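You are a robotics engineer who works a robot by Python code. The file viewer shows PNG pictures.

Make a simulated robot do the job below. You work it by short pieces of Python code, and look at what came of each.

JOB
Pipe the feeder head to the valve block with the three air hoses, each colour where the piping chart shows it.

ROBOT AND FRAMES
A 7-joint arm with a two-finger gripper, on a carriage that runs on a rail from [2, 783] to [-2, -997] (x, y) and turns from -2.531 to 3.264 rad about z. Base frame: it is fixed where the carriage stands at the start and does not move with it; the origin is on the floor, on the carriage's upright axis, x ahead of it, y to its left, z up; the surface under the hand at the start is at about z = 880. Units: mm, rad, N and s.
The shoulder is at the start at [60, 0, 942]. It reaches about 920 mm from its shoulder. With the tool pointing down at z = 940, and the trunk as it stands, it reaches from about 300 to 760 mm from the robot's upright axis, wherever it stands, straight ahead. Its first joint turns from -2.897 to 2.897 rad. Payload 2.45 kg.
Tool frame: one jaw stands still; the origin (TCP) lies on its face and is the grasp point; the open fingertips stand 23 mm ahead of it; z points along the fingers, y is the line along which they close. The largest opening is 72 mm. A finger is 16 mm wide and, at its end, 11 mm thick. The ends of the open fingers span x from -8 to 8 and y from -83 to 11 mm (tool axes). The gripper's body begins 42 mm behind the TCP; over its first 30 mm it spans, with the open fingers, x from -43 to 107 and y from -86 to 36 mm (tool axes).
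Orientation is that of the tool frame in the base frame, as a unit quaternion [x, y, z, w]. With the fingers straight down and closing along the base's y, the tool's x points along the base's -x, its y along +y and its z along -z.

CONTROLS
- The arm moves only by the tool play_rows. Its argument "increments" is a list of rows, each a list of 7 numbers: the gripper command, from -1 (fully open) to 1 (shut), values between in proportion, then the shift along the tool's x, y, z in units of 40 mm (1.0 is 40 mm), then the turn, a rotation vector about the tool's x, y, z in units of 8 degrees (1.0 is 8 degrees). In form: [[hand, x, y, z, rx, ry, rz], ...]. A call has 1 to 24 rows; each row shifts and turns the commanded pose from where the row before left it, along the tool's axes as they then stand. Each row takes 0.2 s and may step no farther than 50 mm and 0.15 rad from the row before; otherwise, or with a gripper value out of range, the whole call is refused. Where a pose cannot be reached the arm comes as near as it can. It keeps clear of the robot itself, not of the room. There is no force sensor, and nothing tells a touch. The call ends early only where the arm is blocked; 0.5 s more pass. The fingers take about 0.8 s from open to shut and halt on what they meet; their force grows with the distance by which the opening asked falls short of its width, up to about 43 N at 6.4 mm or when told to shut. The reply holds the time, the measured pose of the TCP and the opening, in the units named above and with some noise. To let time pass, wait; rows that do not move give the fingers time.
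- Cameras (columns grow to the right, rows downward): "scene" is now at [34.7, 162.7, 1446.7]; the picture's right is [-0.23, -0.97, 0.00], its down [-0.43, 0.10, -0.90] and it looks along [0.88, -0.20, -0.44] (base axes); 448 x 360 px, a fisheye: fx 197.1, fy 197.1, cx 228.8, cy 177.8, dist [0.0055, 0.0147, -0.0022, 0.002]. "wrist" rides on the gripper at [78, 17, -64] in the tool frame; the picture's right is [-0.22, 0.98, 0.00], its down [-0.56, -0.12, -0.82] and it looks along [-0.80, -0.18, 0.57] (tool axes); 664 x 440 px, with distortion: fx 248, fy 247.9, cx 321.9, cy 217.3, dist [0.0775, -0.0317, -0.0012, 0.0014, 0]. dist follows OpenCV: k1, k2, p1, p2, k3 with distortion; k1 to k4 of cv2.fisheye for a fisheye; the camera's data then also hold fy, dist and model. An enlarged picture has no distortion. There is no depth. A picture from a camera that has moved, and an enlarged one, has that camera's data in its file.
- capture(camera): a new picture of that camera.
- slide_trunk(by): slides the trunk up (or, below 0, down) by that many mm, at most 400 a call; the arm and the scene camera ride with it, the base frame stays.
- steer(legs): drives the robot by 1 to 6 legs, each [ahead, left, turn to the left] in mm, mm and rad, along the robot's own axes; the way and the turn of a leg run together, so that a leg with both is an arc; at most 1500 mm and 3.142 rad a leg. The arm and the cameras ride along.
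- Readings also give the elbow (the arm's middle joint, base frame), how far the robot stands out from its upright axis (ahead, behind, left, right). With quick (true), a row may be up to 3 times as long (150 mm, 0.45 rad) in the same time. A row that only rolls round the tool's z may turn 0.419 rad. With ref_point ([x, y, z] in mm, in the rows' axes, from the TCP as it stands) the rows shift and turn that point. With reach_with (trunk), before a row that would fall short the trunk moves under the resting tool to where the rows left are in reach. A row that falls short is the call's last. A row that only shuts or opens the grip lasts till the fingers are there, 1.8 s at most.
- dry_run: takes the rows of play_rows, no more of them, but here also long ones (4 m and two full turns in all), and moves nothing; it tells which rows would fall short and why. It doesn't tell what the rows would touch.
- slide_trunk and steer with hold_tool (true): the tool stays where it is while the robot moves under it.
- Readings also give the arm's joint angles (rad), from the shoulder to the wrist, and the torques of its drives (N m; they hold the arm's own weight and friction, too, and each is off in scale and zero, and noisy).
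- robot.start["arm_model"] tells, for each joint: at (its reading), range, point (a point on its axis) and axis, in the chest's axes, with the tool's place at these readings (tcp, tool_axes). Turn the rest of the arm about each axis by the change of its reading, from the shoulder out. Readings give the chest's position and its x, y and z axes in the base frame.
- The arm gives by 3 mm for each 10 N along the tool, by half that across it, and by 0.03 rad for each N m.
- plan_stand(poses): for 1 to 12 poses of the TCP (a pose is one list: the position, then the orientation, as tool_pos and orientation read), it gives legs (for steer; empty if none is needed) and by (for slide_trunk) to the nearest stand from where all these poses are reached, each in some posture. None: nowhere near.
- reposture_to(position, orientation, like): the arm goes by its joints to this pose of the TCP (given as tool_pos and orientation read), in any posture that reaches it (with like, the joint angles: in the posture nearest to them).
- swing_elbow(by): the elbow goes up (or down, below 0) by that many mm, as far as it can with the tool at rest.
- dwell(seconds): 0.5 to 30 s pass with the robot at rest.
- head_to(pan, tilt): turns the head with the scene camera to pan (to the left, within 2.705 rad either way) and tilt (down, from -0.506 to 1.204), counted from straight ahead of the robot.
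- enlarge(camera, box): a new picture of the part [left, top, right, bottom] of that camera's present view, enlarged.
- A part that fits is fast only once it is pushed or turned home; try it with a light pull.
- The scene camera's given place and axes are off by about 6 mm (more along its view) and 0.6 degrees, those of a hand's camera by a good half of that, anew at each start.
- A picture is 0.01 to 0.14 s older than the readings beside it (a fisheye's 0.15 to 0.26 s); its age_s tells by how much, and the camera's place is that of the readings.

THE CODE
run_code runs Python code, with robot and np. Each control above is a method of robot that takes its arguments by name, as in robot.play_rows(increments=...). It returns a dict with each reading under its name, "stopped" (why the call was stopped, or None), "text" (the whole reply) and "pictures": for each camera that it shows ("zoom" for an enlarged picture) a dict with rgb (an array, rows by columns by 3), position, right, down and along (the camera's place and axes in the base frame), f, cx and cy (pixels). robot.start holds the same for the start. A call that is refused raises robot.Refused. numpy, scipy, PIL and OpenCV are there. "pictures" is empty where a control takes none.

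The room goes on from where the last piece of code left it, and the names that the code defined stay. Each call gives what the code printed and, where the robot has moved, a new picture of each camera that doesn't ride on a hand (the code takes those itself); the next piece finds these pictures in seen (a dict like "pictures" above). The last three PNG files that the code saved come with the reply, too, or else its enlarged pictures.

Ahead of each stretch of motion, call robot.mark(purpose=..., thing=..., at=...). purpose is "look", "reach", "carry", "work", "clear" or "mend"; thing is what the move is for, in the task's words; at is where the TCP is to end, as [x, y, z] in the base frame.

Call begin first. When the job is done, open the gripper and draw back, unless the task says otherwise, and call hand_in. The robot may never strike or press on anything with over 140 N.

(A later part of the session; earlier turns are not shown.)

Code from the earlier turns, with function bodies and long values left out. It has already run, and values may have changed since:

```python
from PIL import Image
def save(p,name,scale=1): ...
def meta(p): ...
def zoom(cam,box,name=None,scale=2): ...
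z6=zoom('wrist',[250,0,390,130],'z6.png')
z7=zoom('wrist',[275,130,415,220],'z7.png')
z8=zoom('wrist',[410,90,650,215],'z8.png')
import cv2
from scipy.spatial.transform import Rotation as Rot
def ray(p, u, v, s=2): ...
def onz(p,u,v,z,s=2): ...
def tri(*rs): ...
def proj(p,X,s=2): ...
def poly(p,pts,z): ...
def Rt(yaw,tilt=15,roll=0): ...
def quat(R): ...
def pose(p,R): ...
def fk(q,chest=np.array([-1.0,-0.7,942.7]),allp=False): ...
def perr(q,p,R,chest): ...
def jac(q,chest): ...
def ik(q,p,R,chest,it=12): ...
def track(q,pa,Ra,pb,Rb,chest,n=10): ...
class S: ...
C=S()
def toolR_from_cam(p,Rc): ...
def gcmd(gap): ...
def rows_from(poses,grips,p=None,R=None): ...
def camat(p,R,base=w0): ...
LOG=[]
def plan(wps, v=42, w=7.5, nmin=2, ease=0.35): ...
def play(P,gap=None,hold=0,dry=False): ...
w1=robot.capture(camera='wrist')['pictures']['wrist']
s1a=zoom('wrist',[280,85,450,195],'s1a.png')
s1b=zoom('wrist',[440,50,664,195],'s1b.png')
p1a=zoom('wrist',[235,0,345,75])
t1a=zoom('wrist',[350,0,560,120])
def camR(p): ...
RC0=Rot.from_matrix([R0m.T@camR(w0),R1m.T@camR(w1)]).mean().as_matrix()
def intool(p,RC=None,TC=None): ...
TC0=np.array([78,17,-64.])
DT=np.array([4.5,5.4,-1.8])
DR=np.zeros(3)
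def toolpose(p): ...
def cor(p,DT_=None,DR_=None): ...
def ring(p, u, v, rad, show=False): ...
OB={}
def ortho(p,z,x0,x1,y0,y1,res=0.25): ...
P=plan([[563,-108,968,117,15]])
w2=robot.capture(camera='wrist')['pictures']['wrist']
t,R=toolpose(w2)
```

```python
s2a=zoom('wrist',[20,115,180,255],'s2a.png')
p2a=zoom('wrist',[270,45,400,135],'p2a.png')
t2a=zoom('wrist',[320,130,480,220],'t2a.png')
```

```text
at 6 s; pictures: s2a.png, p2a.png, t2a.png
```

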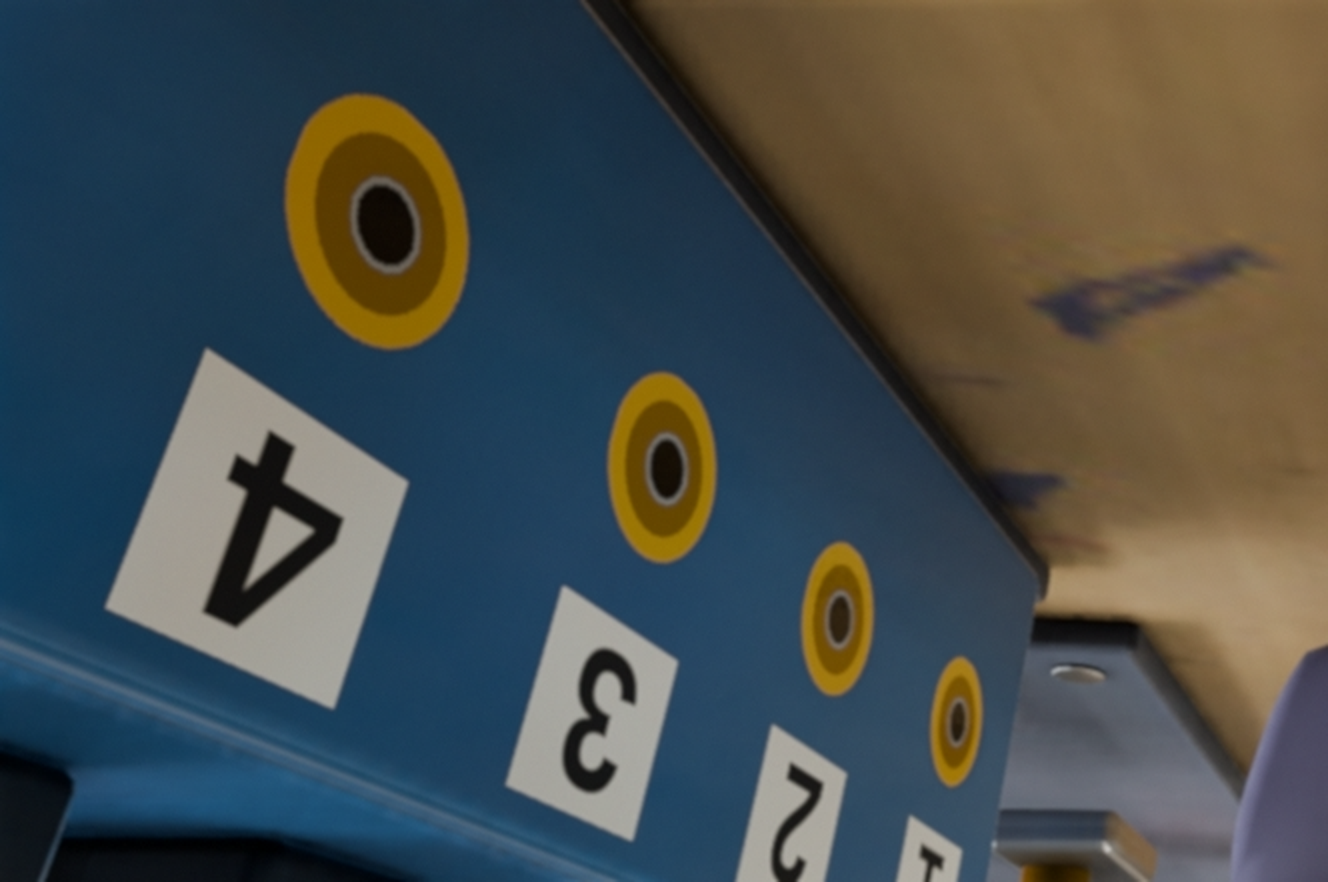

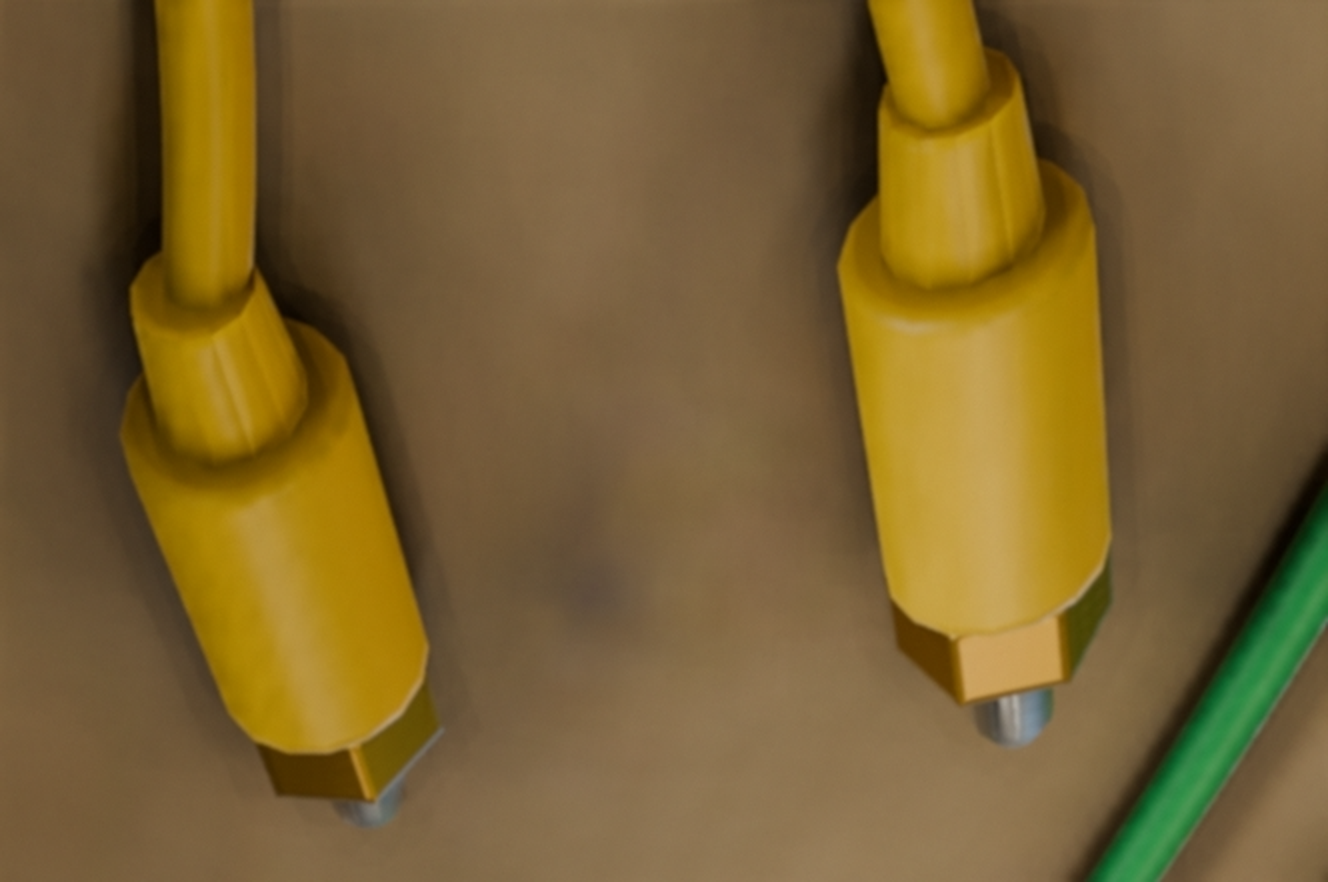

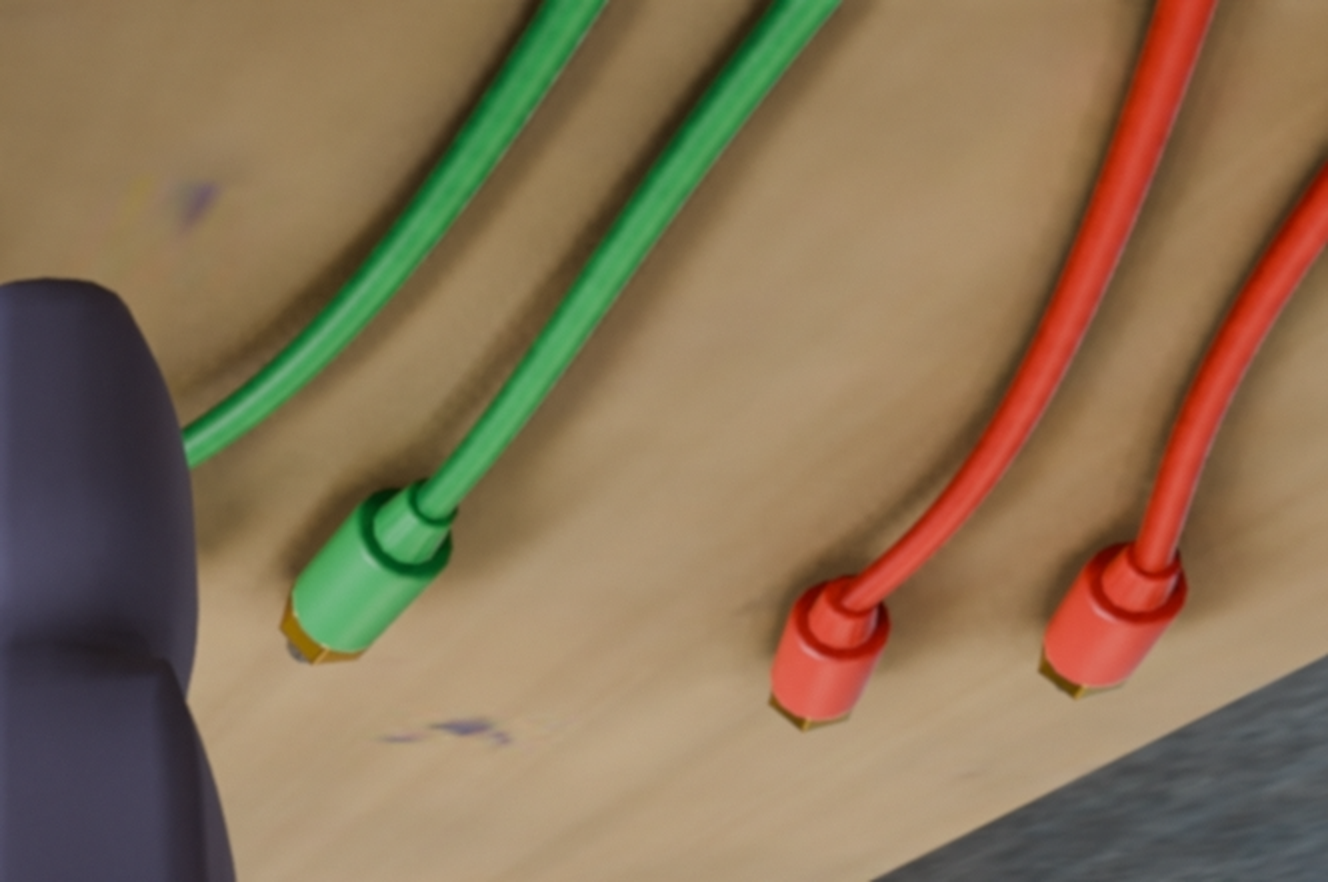

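```python
from scipy.ndimage import map_coordinates,gaussian_filter
from scipy.optimize import least_squares
def projN(p,X,s=2):
    c=(np.asarray(X,float)-p['position'])@camR(p); x,y=c[...,0]/c[...,2],c[...,1]/c[...,2]
    if 'dist' in p:
        k1,k2,p1,p2,k3=p['dist']; r2=x*x+y*y; f=1+k1*r2+k2*r2*r2+k3*r2**3
        x,y=x*f+2*p1*x*y+p2*(r2+2*x*x),y*f+p1*(r2+2*y*y)+2*p2*x*y
    return (np.stack([p['cx']+p['f']*x,p['cy']+p.get('fy',p['f'])*y],-1)+0.5)*s-0.5
def onx(p,u,v,x):
    o,d=ray(p,u,v); return o+d*(x-o[0])/d[0]
def ringc(p,u,v,x=686.5,r0=10.3,mask=None):
    pc=cor(p); c=onx(pc,u,v,x); im=p['rgb'].astype(float); yel=gaussian_filter((im[...,0]+im[...,1])/2-im[...,2],0.7)
    an=np.linspace(0,2*np.pi,90,endpoint=False); rr=np.arange(r0-2.2,r0+2.2,0.04)
    for it in range(3):
        D=np.stack([0*an,np.cos(an),np.sin(an)],-1); X=c+D[:,None,:]*rr[None,:,None]; uv=projN(pc,X,1)
        val=map_coordinates(yel,[uv[...,1],uv[...,0]],order=3,mode='nearest'); g=-np.gradient(gaussian_filter(val,(0,2)),axis=1); i=g.argmax(1); st=g.max(1)
        ok=st>0.5*np.percentile(st,80); E=(c+D*rr[i][:,None])[ok][:,1:]
        f=least_squares(lambda a:np.linalg.norm(E-a[:2],axis=1)-a[2],np.r_[c[1:],r0],loss='cauchy',f_scale=0.1); c=np.r_[x,f.x[:2]]
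    return projN(pc,c),f.x[2],np.median(np.abs(f.fun)),ok.sum()
OB={}
def addring(k,p,u,v):
    uv,rad,e,n=ringc(p,u,v,686.5 if k[0]=='V' else 688); OB.setdefault(k,[]).append((p,uv[0],uv[1])); print(k,uv,'r',round(rad,2),round(e,3),n)
for a in [('V1',z7,1014,274),('V2',z7,804,307),('V5',z7,212,402),('LIFT',z8,1080,376),('CARRY',z8,661,438),('BLOW',z8,278,495),
  ('V1',s1a,1076,338),('V2',s1a,842,379),('V3',s1a,617,418),('V4',s1a,400,457),('V5',s1a,192,494),('BLOW',s1b,509,512),('CARRY',s1b,1074,422),
  ('V4',s2a,386,224),('V3',s2a,666,468),('V2',s2a,839,620),('V1',s2a,958,721)]: addring(*a)
def corner(p,u,v,w=5):
    g=cv2.cvtColor(p['rgb'],cv2.COLOR_RGB2GRAY); c=np.array([[[(u+.5)/2-.5,(v+.5)/2-.5]]],np.float32)
    cv2.cornerSubPix(g,c,(w,w),(-1,-1),(3,40,0.01)); return (p,)+tuple((c[0,0]+.5)*2-.5)
OB['L3a']=[corner(s1a,569,496),corner(s2a,564,586)]; OB['L3b']=[corner(s1a,682,478),corner(s2a,678,661)]; OB['L3c']=[corner(s1a,693,560),corner(s2a,633,840)]; OB['L3d']=[corner(s1a,578,578),corner(s2a,507,785)]
OB['L4b']=[corner(s1a,458,516),corner(s2a,408,482)]; OB['L4a']=[corner(s1a,351,533),corner(s2a,207,348)]
OB['L2a']=[corner(s1a,797,458),corner(s2a,773,725),corner(z7,759,373)]; OB['L2b']=[corner(s1a,914,438),corner(s2a,847,774),corner(z7,863,357)]
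OB['L1a']=[corner(s1a,1034,417),corner(s2a,910,817),corner(z7,972,341)]
OB['Tspot']=[(z6,588,478),(t2a,198,203)]
OB['TblueB']=[(z7,777,93),(s1a,813,125),(s2a,1092,337)]
OB['Tspot2']=[(z6,1111,588),(t1a,538,186)]
OB['Tspot3']=[(z6,1119,188),(t2a,465,729)]
def vkey(p): return tuple(np.round(p['position'],1))+tuple(np.round(p['along'],4))
def BA(verbose=True,sp=0.25,sr=0.03):
    global DT,DR,PX
    keys=[k for k in OB if len(OB[k])>1]; views=sorted({vkey(o[0]) for k in keys for o in OB[k]}); vi={v:i for i,v in enumerate(views)}
    X0=np.array([tri(*[ray(cor(p),u,v) for p,u,v in OB[k]])[0] for k in keys])
    pre=[(j,vi[vkey(p)],toolpose(p),np.array([((u+.5)/2-.5-p['cx'])/p['f'],((v+.5)/2-.5-p['cy'])/p['f']]),(0.003 if k[0]=='T' else 0.0005)) for j,k in enumerate(keys) for p,u,v in OB[k]]
    J=np.array([a[0] for a in pre]);I=np.array([a[1] for a in pre]);T=np.array([a[2][0] for a in pre]);RR=np.array([a[2][1] for a in pre]);M=np.array([a[3] for a in pre]);SG=np.array([a[4] for a in pre])
    nv=len(views)
    def res(a):
        dt,dr=a[:3],a[3:6]/100; dv=a[6:6+6*nv].reshape(nv,6); X=a[6+6*nv:].reshape(-1,3)
        Rv=Rot.from_rotvec(dv[I,3:]/100).as_matrix()@RR; pos=T+dv[I,:3]+Rv@(TC0+dt); Rc=Rv@Rot.from_rotvec(dr).as_matrix()@RC0
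        c=np.einsum('ni,nij->nj',X[J]-pos,Rc); e=(c[:,:2]/c[:,2:]-M)/SG[:,None]
        return np.r_[e.ravel(),(dv[:,:3]/sp).ravel(),(dv[:,3:]/100/np.radians(sr)).ravel(),(dt-[4.5,5.4,-1.8])/[3,3,1.5],dr/np.radians(0.5)]
    f=least_squares(res,np.r_[DT,DR*100,np.zeros(6*nv),X0.ravel()],loss='soft_l1',f_scale=2)
    DT,DR=f.x[:3],f.x[3:6]/100; sd=np.sqrt(np.diag(np.linalg.inv(f.jac.T@f.jac)))
    PX=dict(zip(keys,f.x[6+6*nv:].reshape(-1,3)))
    print('DT',DT,'+-',sd[:3],'DR deg',np.degrees(DR),'+-',np.degrees(sd[3:6]/100),'rms',np.sqrt(np.mean(f.fun[:2*len(J)]**2)))
    if verbose:
        print(f.x[6:6+6*nv].reshape(nv,6))
        for j,k in enumerate(keys): print(k,PX[k],sd[6+6*nv+3*j:9+6*nv+3*j],np.abs(f.fun[:2*len(J)].reshape(-1,2)[J==j]).max().round(1))
BA()
```

```text
V1 [1012.98  274.13] r 10.02 0.036 90
V2 [803.4  307.63] r 10.04 0.022 90
V5 [211.73 402.33] r 10.07 0.053 90
LIFT [1079.43  376.92] r 9.59 0.06 82
CARRY [660.85 438.95] r 9.71 0.063 90
BLOW [277.59 495.71] r 9.77 0.068 90
V1 [1075.36  337.45] r 10.02 0.005 90
V2 [840.95 378.79] r 10.03 0.027 90
V3 [615.79 418.49] r 10.04 0.021 90
V4 [399.34 456.65] r 10.06 0.039 90
V5 [191.2  493.38] r 10.06 0.037 90
BLOW [508.46 511.8 ] r 9.77 0.027 90
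CARRY [1072.86  421.92] r 9.72 0.024 90
V4 [383.12 223.43] r 10.03 0.026 90
V3 [664.58 467.55] r 9.97 0.036 90
V2 [838.6  618.56] r 9.95 0.047 90
V1 [956.89 720.89] r 9.92 0.022 77
DT [ 5.4   4.01 -1.19] +- [1.24 1.17 1.47] DR deg [-0.03 -0.27  0.06] +- [0.11 0.17 0.2 ] rms 4.500287295735949
[[-0.12  0.06 -0.11  0.01  0.03  0.01]
 [ 0.1  -0.05  0.11 -0.01 -0.03 -0.  ]
 [ 0.01 -0.    0.    0.    0.01 -0.01]]
V1 [687.82  70.27 925.13] [1.15 1.08 1.66] 0.2
V2 [687.32  25.19 925.25] [1.06 1.07 1.69] 0.2
V5 [ 686.26 -109.85  925.04] [3.19 1.58 3.17] 0.3
CARRY [689.45 310.64 972.66] [1.63 1.57 2.03] 0.1
BLOW [688.56 200.3  972.5 ] [1.47 1.34 1.93] 0.1
V3 [686.75 -19.82 925.39] [0.98 1.09 1.72] 0.3
V4 [686.08 -64.74 925.65] [0.93 1.09 1.77] 0.4
L3a [686.55 -30.94 943.28] [1.   1.11 1.69] 0.2
L3b [686.92  -8.65 943.13] [1.04 1.09 1.67] 0.1
L3c [687.03  -8.72 963.06] [1.1  1.1  1.63] 0.7
L3d [686.68 -30.97 963.09] [1.05 1.12 1.64] 1.1
L4b [686.29 -53.62 943.28] [0.97 1.12 1.7 ] 0.0
L4a [685.78 -75.87 943.52] [0.95 1.12 1.72] 0.2
L2a [687.14  14.06 943.12] [1.09 1.08 1.66] 0.3
L2b [687.38  36.35 943.09] [1.13 1.07 1.65] 0.4
L1a [687.72  59.16 942.99] [1.18 1.07 1.64] 0.1
Tspot [517.65 -36.81 880.73] [1.1  1.17 1.99] 0.9
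TblueB [663.74  25.66 880.58] [1.14 1.36 1.96] 0.5
Tspot2 [570.32  81.73 880.51] [5.16 2.39 8.7 ] 0.2
Tspot3 [477.49  81.57 889.89] [2.72 2.5  2.39] 42.9
at 6 s; pictures: none, as the robot has not moved
```

```python
del OB['Tspot3']; BA(False)
DIM=dict(rn=2.9,sh=10.5,rh=8.4,sf=16.0,rb=8.2,sb=38.0,r0=5.2,r1=4.4,se=45.5)
def frame(yaw,pitch):
    a,b=np.radians(yaw),np.radians(pitch); d=np.array([np.cos(a)*np.cos(b),np.sin(a)*np.cos(b),np.sin(b)]); l=np.array([-np.sin(a),np.cos(a),0]); return d,l,np.cross(d,l)
def radius(s,D):
    return np.select([s<0,s<D['rn'],s<D['sh'],s<D['sf'],s<D['sb'],s<D['se'],s<D['se']+6],[0,np.sqrt(np.maximum(0,D['rn']**2-(D['rn']-s)**2)),D['rn'],D['rh']*0.9,D['rb'],D['r0']+(D['r1']-D['r0'])*(s-D['sb'])/(D['se']-D['sb']),3.2],0)
def contour(a,D,cam):
    # a: tip xyz, yaw, pitch, hex roll. returns points, tangents, tags (fixed count)
    tip=a[:3]; d,l,u=frame(a[3],a[4]); v=cam-tip; vs=-(v@d); vl,vu=v@l,v@u; rho=np.hypot(vl,vu); ph=np.arctan2(vu,vl)
    P=[];T=[];G=[]
    def e(an): return np.cos(an)[:,None]*l+np.sin(an)[:,None]*u
    def line(s0,s1,ra,rb_,n,tag):
        k=(rb_-ra)/(s1-s0); rc=ra+k*(vs-s0); al=np.arccos(np.clip(rc/rho,-1,1)); t=np.linspace(0.1,0.9,n)
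        for sg in(-1,1):
            E=e(np.full(n,ph+sg*al)); P.append(tip-d*(s0+(s1-s0)*t)[:,None]+E*(ra+(rb_-ra)*t)[:,None]); T.append(-d+E*k); G.extend([tag]*n)
    def rim(s,r,a0,a1,n,tag):
        an=ph+np.linspace(a0,a1,n); P.append(tip-d*s+e(an)*r); T.append(e(an+np.pi/2)); G.extend([tag]*n)
    line(D['sf'],D['sb'],D['rb'],D['rb'],16,'body'); line(D['sb'],D['se'],D['r0'],D['r1'],8,'relief'); line(D['rn'],D['sh'],D['rn'],D['rn'],5,'nip')
    rim(D['sf'],D['rb'],-1.3,1.3,16,'front')
    if vs>D['sb']+8: rim(D['sb'],D['rb'],1.6,2*np.pi-1.6,28,'back'); rim(D['se'],D['r1'],1.6,2*np.pi-1.6,16,'end'); rim(D['se'],D['r1'],-1.4,1.4,12,'end2')
    else: rim(D['sb'],D['rb'],-1.3,1.3,16,'back'); rim(D['se'],D['r1'],-1.4,1.4,12,'end')
    c=tip-d*D['rn']; w=(cam-c)/np.linalg.norm(cam-c); f=d-w*(d@w); f/=np.linalg.norm(f); g=np.cross(w,f); an=np.linspace(-1.2,1.2,9)
    P.append(c+D['rn']*(np.cos(an)[:,None]*f+np.sin(an)[:,None]*g)); T.append(-np.sin(an)[:,None]*f+np.cos(an)[:,None]*g); G.extend(['tip']*9)
    H=e(np.radians(a[5]+60*np.arange(7)))*D['rh']
    for i in range(6):
        t=np.linspace(.15,.85,4)[:,None]; P.append(tip-d*D['sh']+H[i]*(1-t)+H[i+1]*t); T.append(np.tile(H[i+1]-H[i],(4,1))); G.extend(['hex']*4)
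        t=np.linspace(.2,.8,3)[:,None]; P.append(tip-d*(D['sh']+(D['sf']-D['sh'])*t)+H[i]); T.append(np.tile(d,(3,1))); G.extend(['hexl']*3)
    return np.vstack(P),np.vstack(T),np.array(G)
def visible(P,a,D,pc,gap=None,tp=None):
    cam=pc['position']; d,l,u=frame(a[3],a[4]); w=cam-P; w/=np.linalg.norm(w,axis=1)[:,None]; t=np.arange(0.6,70,0.4)
    Q=P[:,None,:]+w[:,None,:]*t[None,:,None]; V=Q-a[:3]; s=-(V@d); r=np.hypot(V@l,V@u); ok=~(r<radius(s,D)-0.15).any(1)
    if gap is not None:
        Qt=(Q-tp[0])@tp[1]; inx=(np.abs(Qt[...,0])<9)&(Qt[...,2]<24)
        ok&=~(inx&(((Qt[...,1]>-0.6)&(Qt[...,1]<16))|((Qt[...,1]<-gap+0.3)&(Qt[...,1]>-gap-16)))).any(1)
    return ok
def edges(p,pc,a,D,win,gap=None,skip=()):
    P,T,G=contour(a,D,pc['position']); ok=visible(P,a,D,pc,gap,toolpose(p))&~np.isin(G,skip)
    uv=projN(pc,P,1); tn=projN(pc,P+0.01*T,1)-uv; tn/=np.linalg.norm(tn,axis=1)[:,None]+1e-12; n=np.stack([-tn[:,1],tn[:,0]],1)
    sc=p['f']/((a[:3]-pc['position'])@pc['along']); w=max(win*sc,1.5); o=np.arange(-w-1,w+1.01,0.25)
    if 'lab' not in p: p['lab']=gaussian_filter(cv2.cvtColor(p['rgb'].astype(np.float32)/255,cv2.COLOR_RGB2Lab),(0.7,0.7,0))
    h,wd=p['rgb'].shape[:2]; ok&=(uv[:,0]>w+2)&(uv[:,0]<wd-w-3)&(uv[:,1]>w+2)&(uv[:,1]<h-w-3)
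    val=0
    for k in(-1.5,0,1.5):
        S_=uv[:,None,:]+n[:,None,:]*o[None,:,None]+tn[:,None,:]*k
        val=val+np.stack([map_coordinates(p['lab'][...,c],[S_[...,1],S_[...,0]],order=1,mode='nearest') for c in range(3)],-1)/3
    g=np.linalg.norm(np.gradient(gaussian_filter(val,(0,2,0)),axis=1)*[1,0.6,0.6],axis=2)*4
    gi=g*np.exp(-0.5*(o/w)**2); i=gi.argmax(1); st=g[np.arange(len(i)),i]; ok&=(np.abs(o[i])<w)&(st>1.2)
    return ok,uv+n*o[i][:,None],n,np.clip(st/4,0.3,1),sc,G
def fitplugs(items,free=(),wins=(1.5,1.0,0.6,0.4,0.3),prior=None,verbose=True):
    # items: list of [a, [pictures], gap]
    global DIM
    A=np.array([it[0] for it in items],float); D=dict(DIM); pcs=[[cor(p) for p in it[1]] for it in items]
    for win in wins:
        E=[[edges(p,pc,A[i],D,win,it[2] if len(it)>2 else None) for p,pc in zip(it[1],pcs[i])] for i,it in enumerate(items)]; A0=A.copy()
        def res(x):
            AA=x[:A.size].reshape(A.shape); DD=dict(D); DD.update(zip(free,x[A.size:])); out=[]
            for i in range(len(items)):
                for pc,(ok,tg,n,wt,sc,G) in zip(pcs[i],E[i]):
                    P=contour(AA[i],DD,pc['position'])[0]
                    if len(P)!=len(ok): P=contour(A0[i],D,pc['position'])[0]
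                    out.append((((projN(pc,P,1)-tg)*n).sum(1)*wt/max(0.7,0.1*sc))[ok])
                out.append((AA[i]-A0[i])/[5,5,5,10,10,20])
                if prior: out.append(prior(AA[i]))
            return np.concatenate(out)
        f=least_squares(res,np.r_[A.ravel(),[D[k] for k in free]],loss='cauchy',f_scale=1.0,max_nfev=15)
        A=f.x[:A.size].reshape(A.shape); D.update(zip(free,f.x[A.size:]))
    sd=np.sqrt(np.diag(np.linalg.inv(f.jac.T@f.jac)))
    if free: DIM=D; print({k:round(float(v),2) for k,v in D.items()})
    if verbose:
        for i in range(len(items)): print(A[i],'+-',sd[6*i:6*i+6],[int(e[0].sum()) for e in E[i]])
        print('median res',np.median(np.abs(f.fun)).round(2))
    return A
def overlay(p,As,gap=None,name=None,extra=()):
    im=cv2.resize(p['rgb'],None,fx=2,fy=2,interpolation=cv2.INTER_CUBIC); pc=cor(p)
    for a in As:
        P,T,G=contour(a,DIM,pc['position']); ok=visible(P,a,DIM,pc,gap,toolpose(p))
        for u,v in projN(pc,P[ok]): cv2.circle(im,(int(round(u)),int(round(v))),2,(0,255,255),-1)
        u,v=projN(pc,a[:3]); cv2.drawMarker(im,(int(round(u)),int(round(v))),(255,0,255),cv2.MARKER_CROSS,14,1)
    for X in extra:
        u,v=projN(pc,X); cv2.drawMarker(im,(int(round(u)),int(round(v))),(255,255,255),cv2.MARKER_TILTED_CROSS,10,1)
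    if name: Image.fromarray(im).save(name)
    return im
for k,o in {'y1tip':[(z6,529,668),(p1a,908,496),(p2a,372,812)],'y2tip':[(z6,397,532),(p1a,579,120),(p2a,1016,730)],'y1back':[(z6,405,762),(p1a,586,773),(p2a,195,295)],'y2back':[(z6,282,650),(p1a,280,462),(p2a,950,90)],'g2back':[(z6,732,219),(t2a,434,503)]}.items():
    print(k,*tri(*[ray(cor(p),u,v) for p,u,v in o]))
```

```text
DT [ 4.53  5.76 -1.6 ] +- [1.2  1.13 1.43] DR deg [ 0.09 -0.05 -0.07] +- [0.11 0.16 0.19] rms 0.1669640876887827
y1tip [553.97 -61.57 887.68] [0.51 0.6  0.25]
y2tip [513.77 -81.54 890.6 ] [0.61 0.39 0.41]
y1back [ 572.07 -101.65  888.76] [0.53 0.54 0.29]
y2back [ 536.   -120.83  887.64] [0.36 0.37 0.05]
g2back [469.69   7.14 887.33] [0.08 0.08]
at 6 s; pictures: none, as the robot has not moved
```

```python
DIM=dict(rn=2.8,sh=10.0,rh=8.0,sf=15.5,rb=8.0,sb=37.0,r0=5.0,r1=4.3,se=44.5)
ay1=np.array([554,-61.3,888,114.3,-1,30]); ay2=np.array([513.8,-81.3,890.5,119.5,3.5,0])
A=fitplugs([[ay1,[z6,p1a,p2a]],[ay2,[z6,p1a,p2a]]],wins=(1.5,1.0))
A=fitplugs([[A[0],[z6,p1a,p2a]],[A[1],[z6,p1a,p2a]]],free=('rn','sh','rh','sf','rb','sb','r0','r1','se'),wins=(1.2,1.0,0.7,0.5,0.4,0.3))
overlay(p2a,A,name='o1.png');overlay(p1a,A,name='o2.png');
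```

```text
[554.81 -60.33 886.65 114.15  -1.14  14.35] +- [0.08 0.06 0.13 0.12 0.22 1.52] [129, 88, 83]
[513.91 -80.32 888.43 119.48   2.76  -1.14] +- [0.07 0.05 0.13 0.11 0.31 0.56] [127, 101, 99]
median res 1.57
{'rn': 1.86, 'sh': 8.37, 'rh': 6.9, 'sf': 14.13, 'rb': 6.98, 'sb': 35.54, 'r0': 4.58, 'r1': 3.6, 'se': 44.26}
[554.36 -61.6  886.9  114.18  -2.28  14.6 ] +- [0.04 0.06 0.05 0.06 0.13 0.48] [133, 131, 123]
[514.18 -81.42 889.76 119.06   4.39  -2.09] +- [0.04 0.06 0.06 0.05 0.12 0.46] [136, 133, 125]
median res 0.38
at 6 s; pictures: o1.png, o2.png
```

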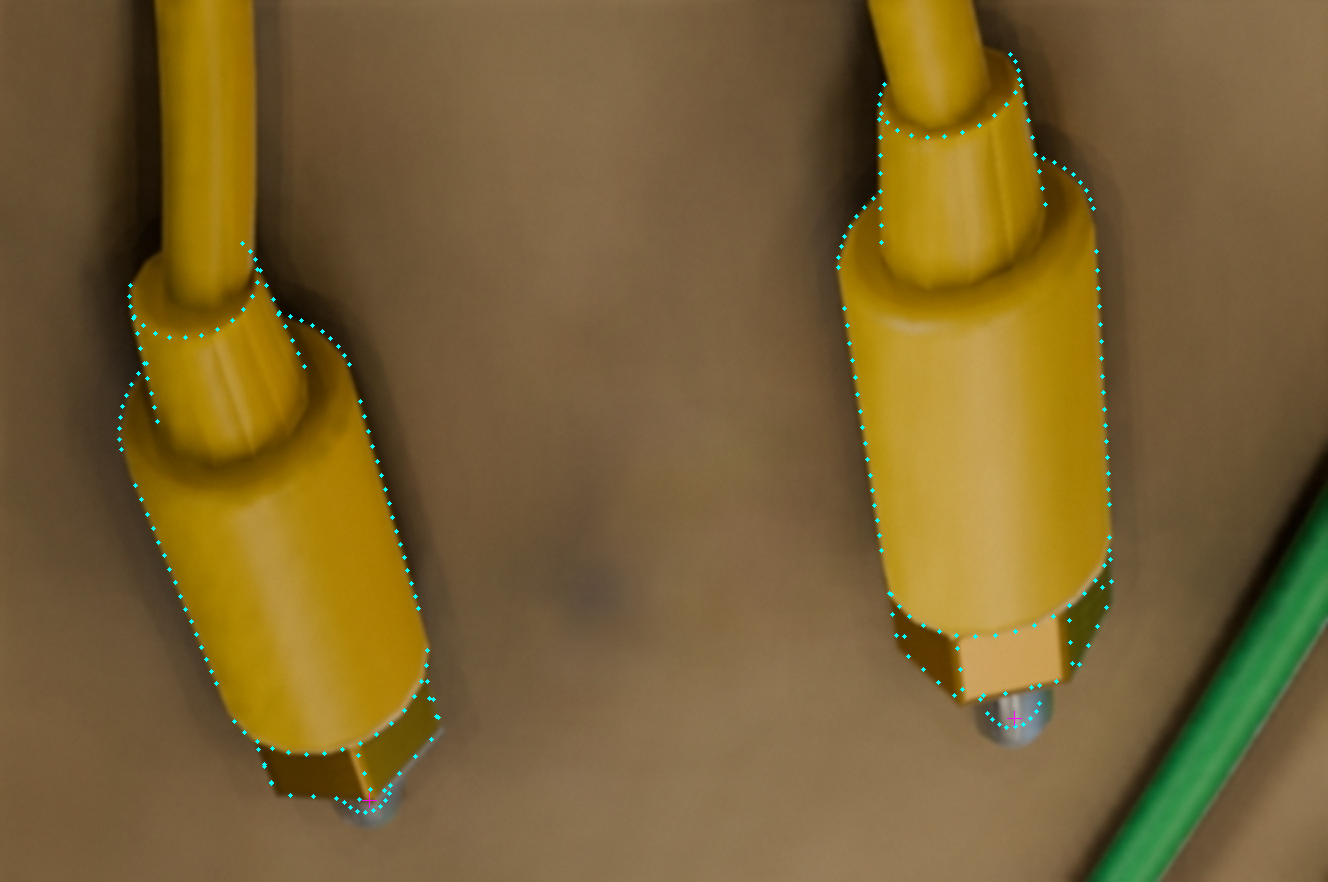

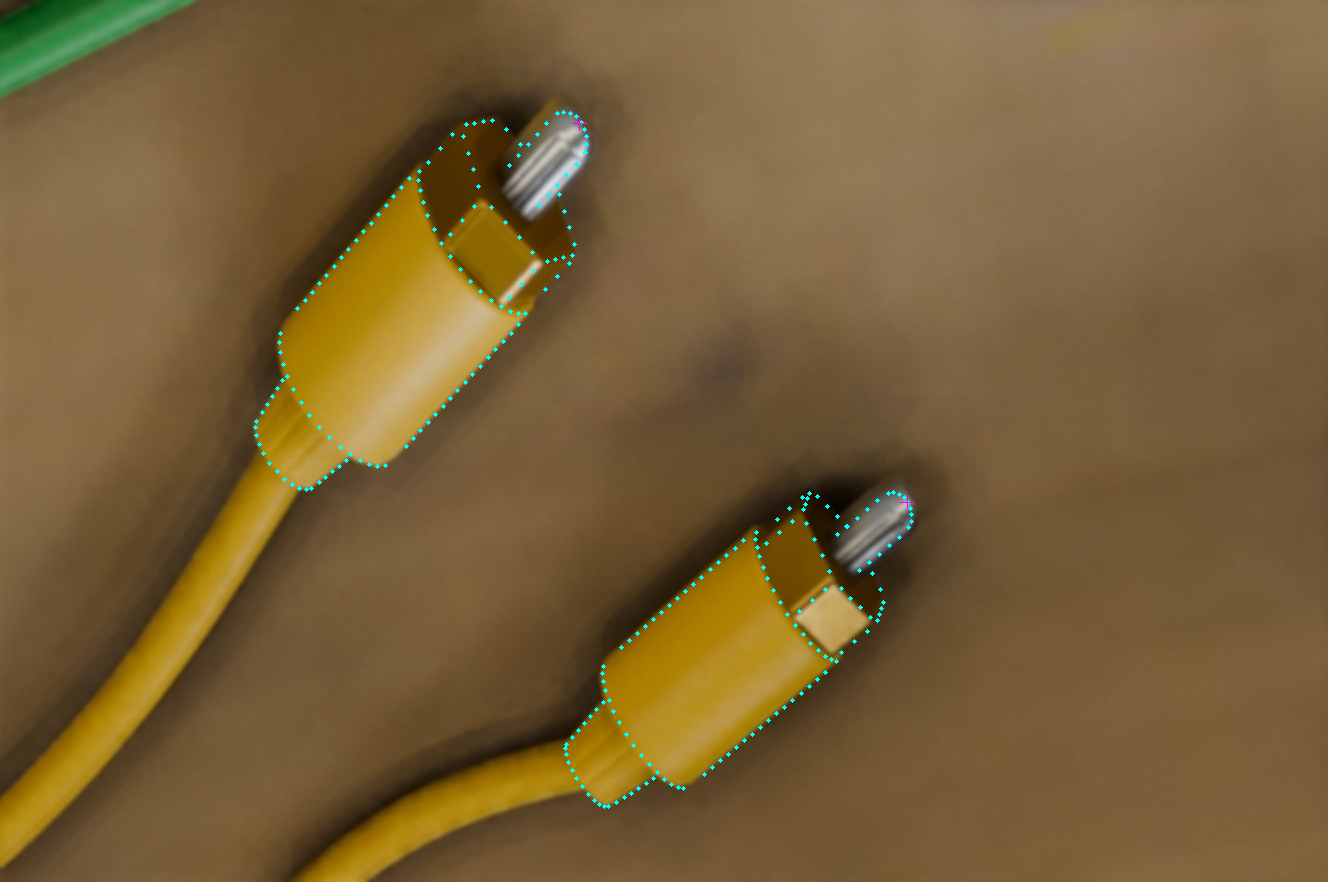

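```python
DIM.update(rn=2.4,sh=9.1,rh=7.0,sf=14.85,sb=36.25,se=45.0)
A[:,:3]+=0.72*np.array([frame(a[3],a[4])[0] for a in A])
PL={'y1':A[0].copy(),'y2':A[1].copy()}
ZT=880.6
def grasp_pose(a,tilt,side=2.0,s=26.3,clear=1.0):
    d,l,u=frame(a[3],a[4]); c=a[:3]-d*s; R=Rt(a[3],tilt); t=np.radians(tilt)
    z=ZT+clear+23*np.cos(t)+8*np.sin(t); k=(z-c[2])/np.cos(t)
    return np.r_[c-R[:,2]*k+l*(7+side),a[3],tilt]
def state(name=None,scale=2):
    w=robot.capture(camera='wrist')['pictures']['wrist']; t,R=toolpose(w)
    print('cam-derived pos',t,'minus cmd',t-C.p,'rot',np.degrees(Rot.from_matrix(R@C.R.T).as_rotvec()))
    if name: save(w,name,scale)
    return w
g=grasp_pose(PL['y1'],13); print(g)
robot.mark(purpose='reach',thing='yellow hose, first plug',at=[float(x) for x in g[:3]])
pre=g.copy(); pre[2]+=22; pre[:2]-=2*frame(g[3],0)[0][:2]
r=play(plan([pre,g],v=22),gap=28)
w3=state('w3.png')
h3=zoom('wrist',[240,140,360,230]); overlay(h3,[PL['y1']],28,'o1.png');
```

```text
[558.31 -92.38 905.81 114.18  13.  ]
6 rows t 7.6 pos [559.0, -93.1, 908.2] err [ 0.69 -0.72  2.39] roterr(deg) [0.18 0.15 0.08] gap 28.0 q [0.384, 0.595, 0.197, 1.663, -0.248, 1.213, -2.588] chest [-1.0, -0.7, 942.7]
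cam-derived pos [558.75 -93.42 906.06] minus cmd [ 0.44 -1.04  0.25] rot [ 0.19  0.19 -0.01]
at 8 s; pictures: scene, w3.png, o1.png
```

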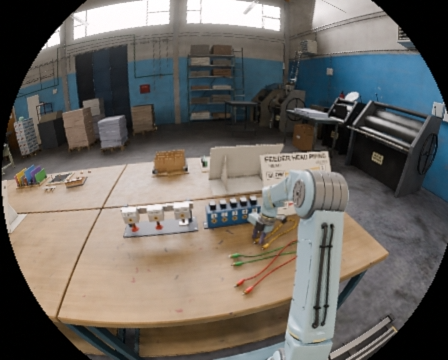

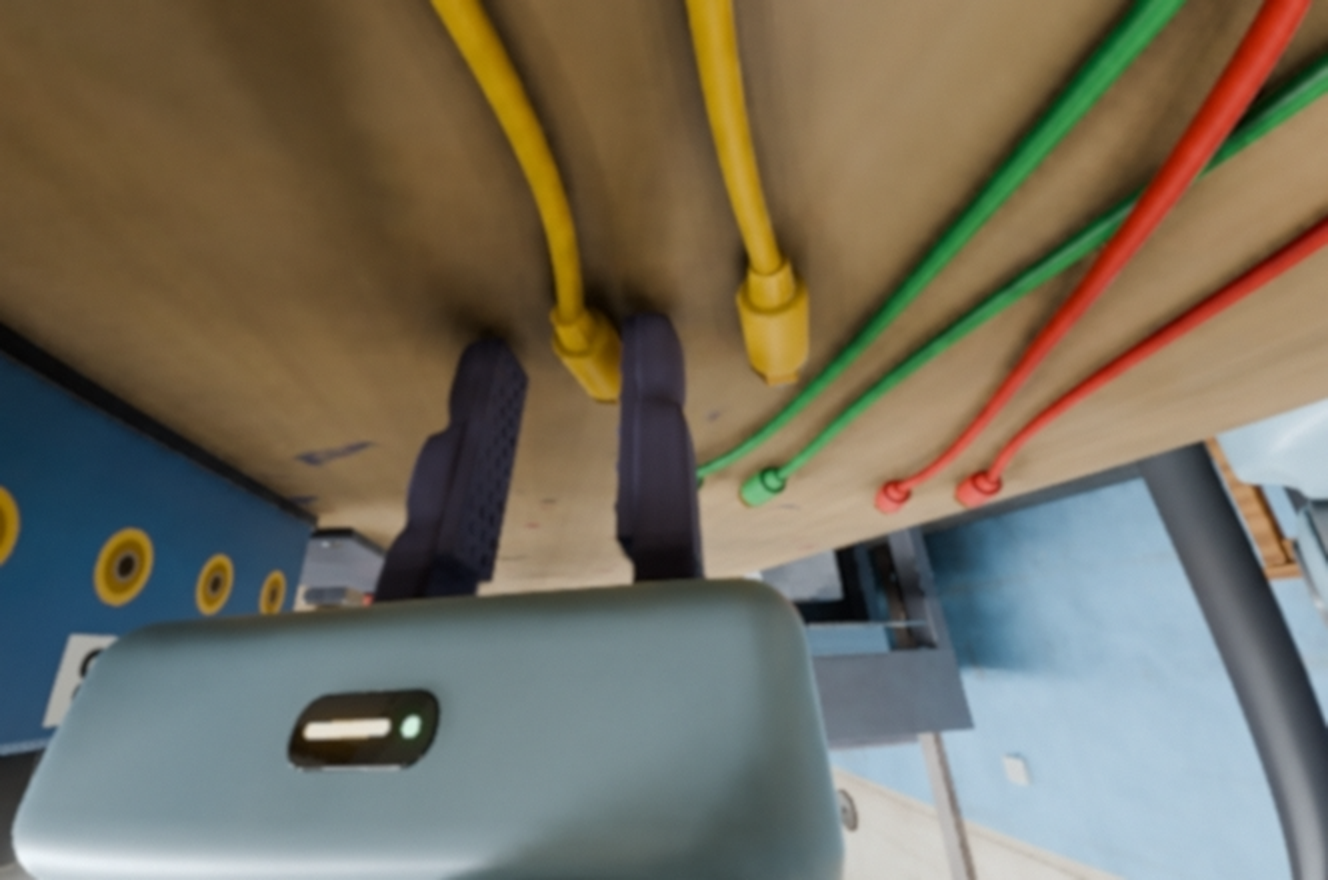

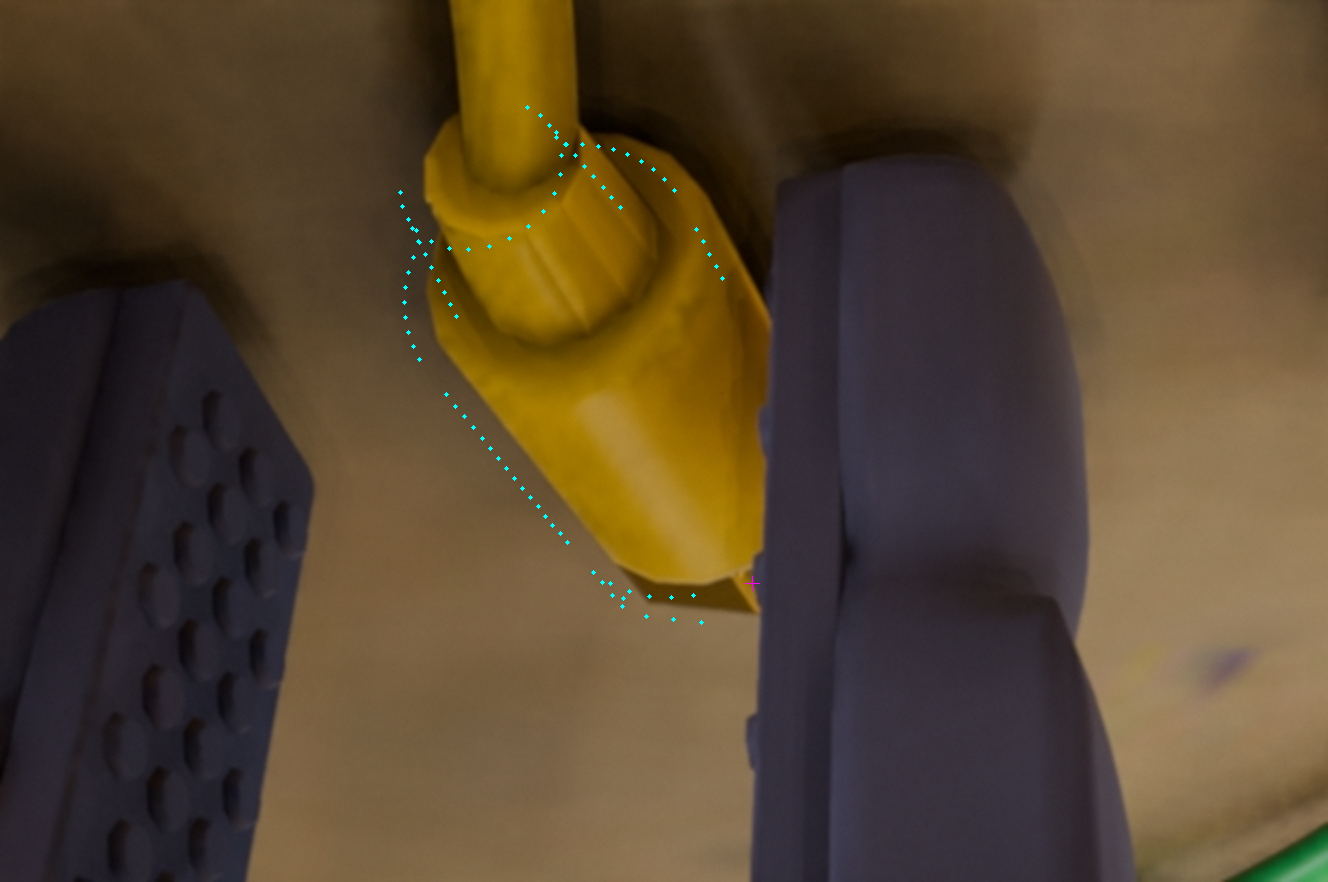

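```python
s3=zoom('wrist',[35,255,155,320],'s3.png'); p3=zoom('wrist',[335,115,445,200])
for k,(u,v) in dict(V3=(125,566),V2=(215,583),V1=(272,592)).items():
    uv=projN(cor(s3),PX[k]); q,rad,e,n=ringc(s3,*uv,x=PX[k][0]); print(k,uv,q,onx(cor(s3),*q,PX[k][0])-PX[k],rad,e,n)
B=fitplugs([[PL['y2'],[p3]],[PL['y1'],[h3],28]]); print(B-[PL['y2'],PL['y1']])
overlay(p3,[PL['y2']],None,'o1.png');overlay(h3,[B[1]],28,'o2.png');
for p in (w3,h3,s3,p3): print(p['position'],p['along'],p['age_s'])
```

```text
V3 [291.36 400.81] [314.18 385.09] [ 0.    1.17 -0.92] 10.080201992234125 0.02166597062057729 90
V2 [790.06 500.41] [807.89 489.12] [ 0.    1.65 -0.87] 10.081256873738152 0.02185698436490391 90
V1 [1107.51  563.28] [1122.41  554.79] [ 0.    2.16 -0.82] 10.063673652309955 0.03872372792414147 77
[512.69 -80.84 889.14 119.13   4.62  -0.02] +- [0.08 0.14 0.07 0.06 0.13 0.4 ] [130]
[552.73 -60.32 885.81 114.75  -1.92  15.73] +- [0.09 0.26 0.15 0.14 0.17 2.12] [76]
median res 0.28
[[-1.15 -0.04 -0.67  0.07  0.24  2.06]
 [-1.34  0.63 -1.06  0.57  0.35  1.13]]
[ 580.4 -183.   950.5] [-0.21  0.9  -0.37] 0.023
[ 580.4 -183.   950.5] [-0.21  0.9  -0.37] 0.023
[ 580.4 -183.   950.5] [-0.21  0.9  -0.37] 0.023
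[ 580.4 -183.   950.5] [-0.21  0.9  -0.37] 0.023
at 8 s; pictures: s3.png, o1.png, o2.png
```

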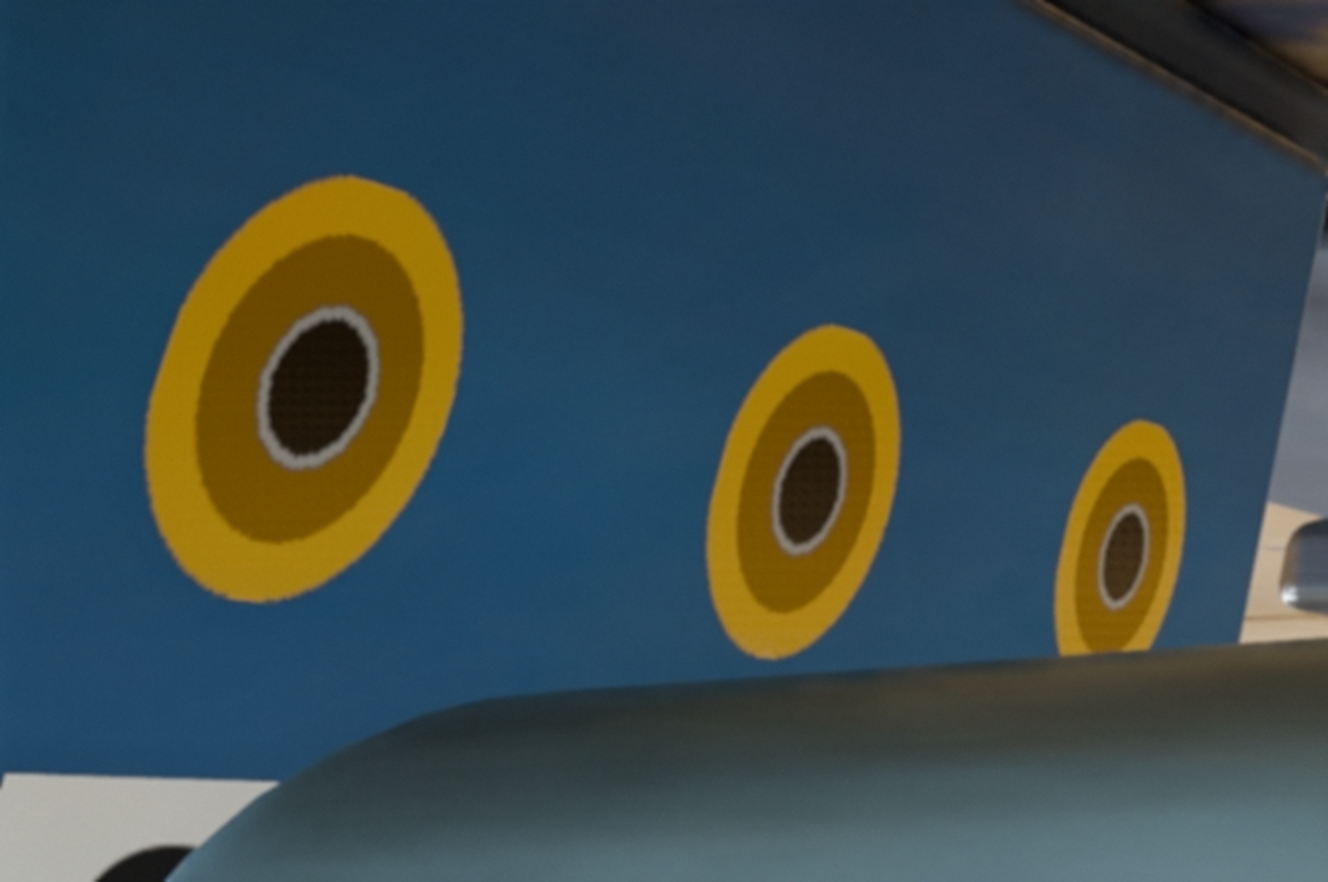

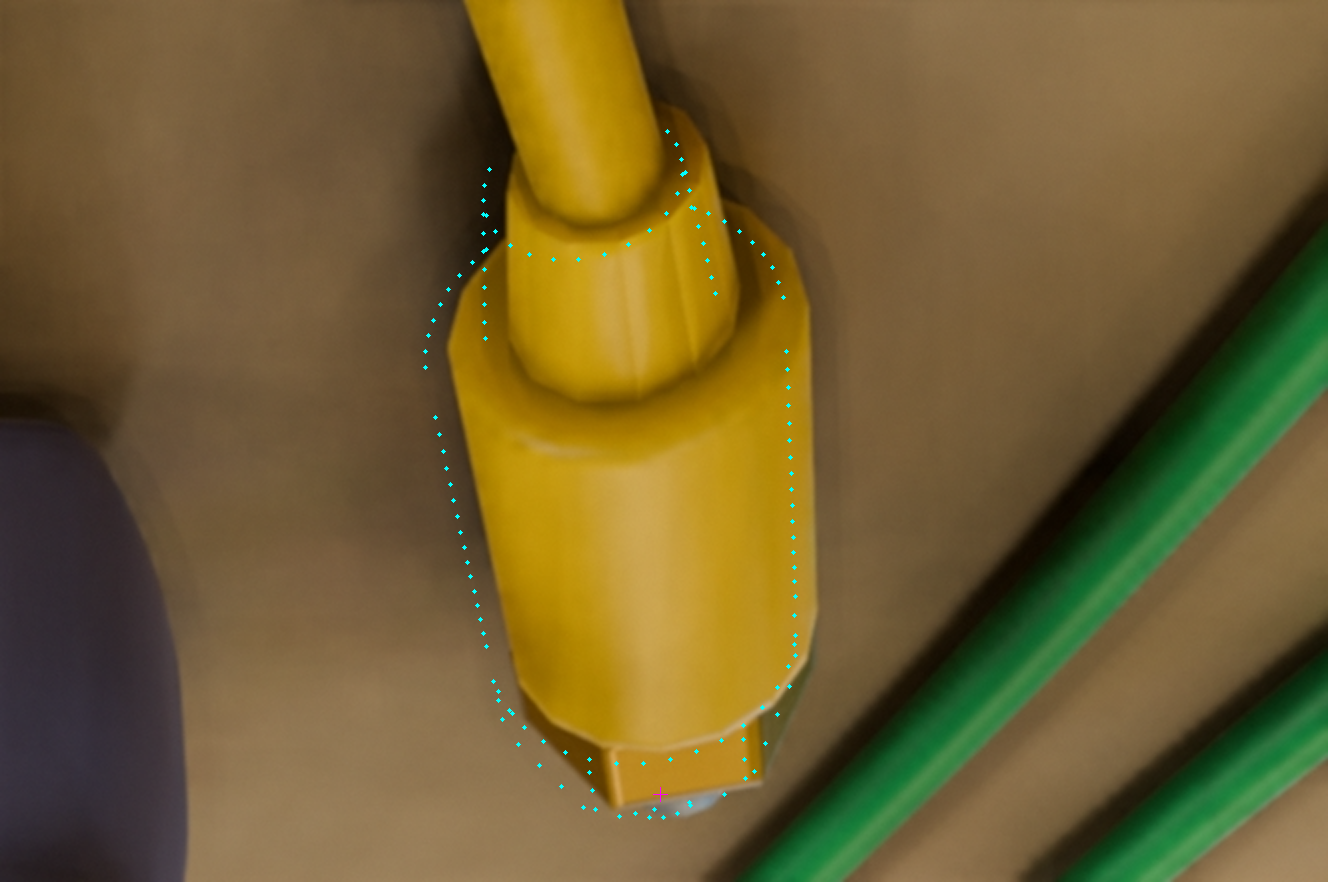

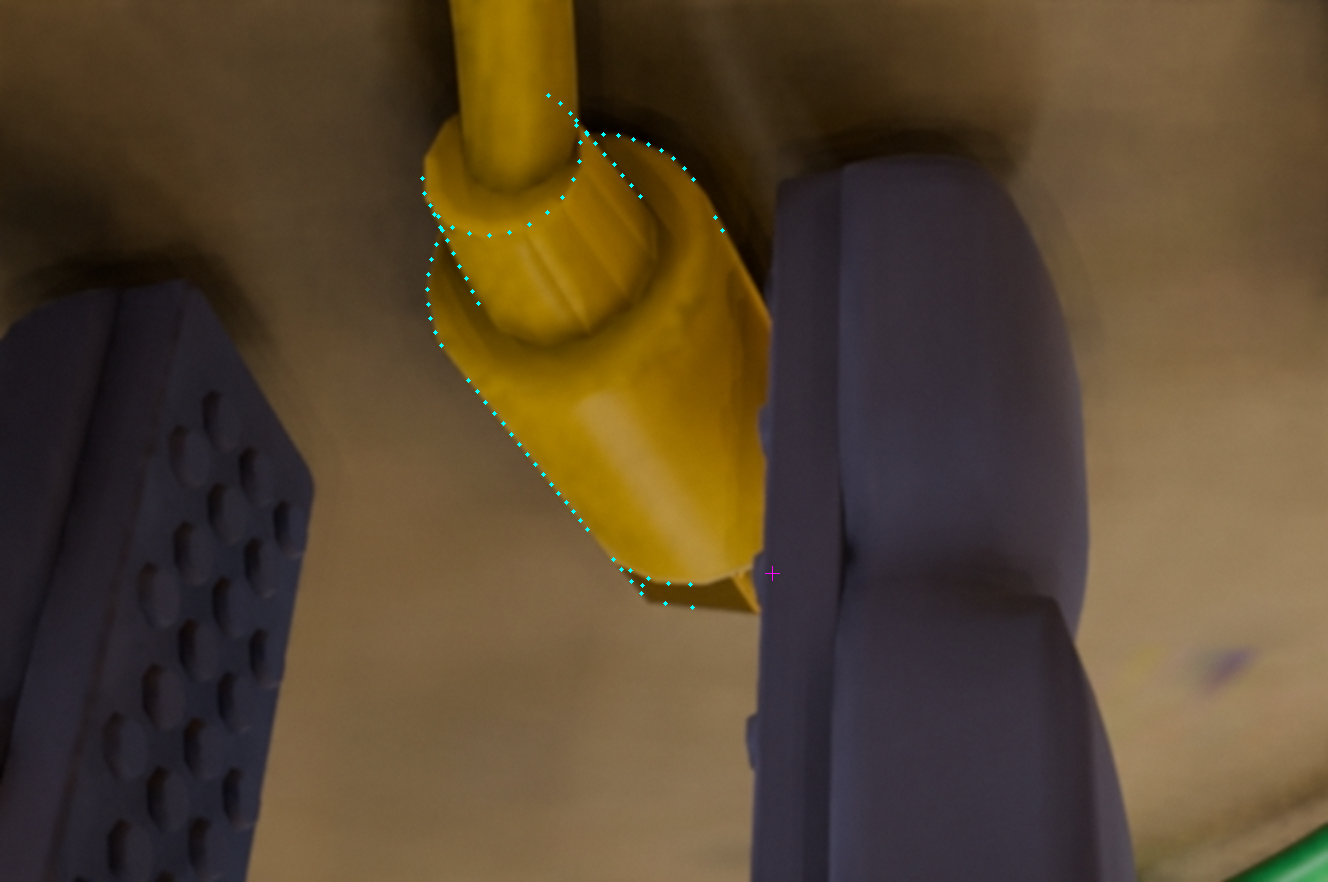

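```python
def inhand(a,p):
    t,R=toolpose(p); d=frame(a[3],a[4])[0]; tip=R.T@(a[:3]-t); dd=R.T@d
    print('in tool: tip',tip,'grip point',tip-dd*26,'pitch rel',round(np.degrees(np.arctan2(dd[2],-dd[0])),2),'yaw rel',round(np.degrees(np.arcsin(dd[1])),2)); return tip,dd
inhand(B[1],h3)
cur=np.r_[C.p,C.yt]
r=play(np.array([cur]),gap=0); print(r['joint torques'])
w4=state()
h4=zoom('wrist',[255,140,345,215]); b=fitplugs([[B[1]+[-0.7,-0.3,0,0,0,0],[h4],14]])[0]; inhand(b,h4); overlay(h4,[b],14,'o1.png');
```

```text
in tool: tip [-27.16  -8.1   27.18] grip point [-2.07 -8.36 20.38] pitch rel 15.17 yaw rel 0.57
1 rows t 8.3 pos [559.2, -92.9, 908.3] err [ 0.89 -0.52  2.49] roterr(deg) [ 0.09 -0.21  0.21] gap 12.3 q [0.386, 0.593, 0.199, 1.667, -0.244, 1.204, -2.588] chest [-1.0, -0.7, 942.7]
[0.3, -22.39, 0.74, -6.72, 0.15, 0.13, -0.1]
cam-derived pos [558.94 -93.96 906.44] minus cmd [ 0.63 -1.58  0.63] rot [ 0.13 -0.12 -0.04]
[551.24 -61.76 885.9  114.39  -2.    13.66] +- [0.1  0.3  0.21 0.17 0.21 2.01] [73]
median res 0.27
in tool: tip [-27.04  -6.08  27.38] grip point [-1.93 -6.19 20.62] pitch rel 15.07 yaw rel 0.25
at 8 s; pictures: scene, o1.png
```

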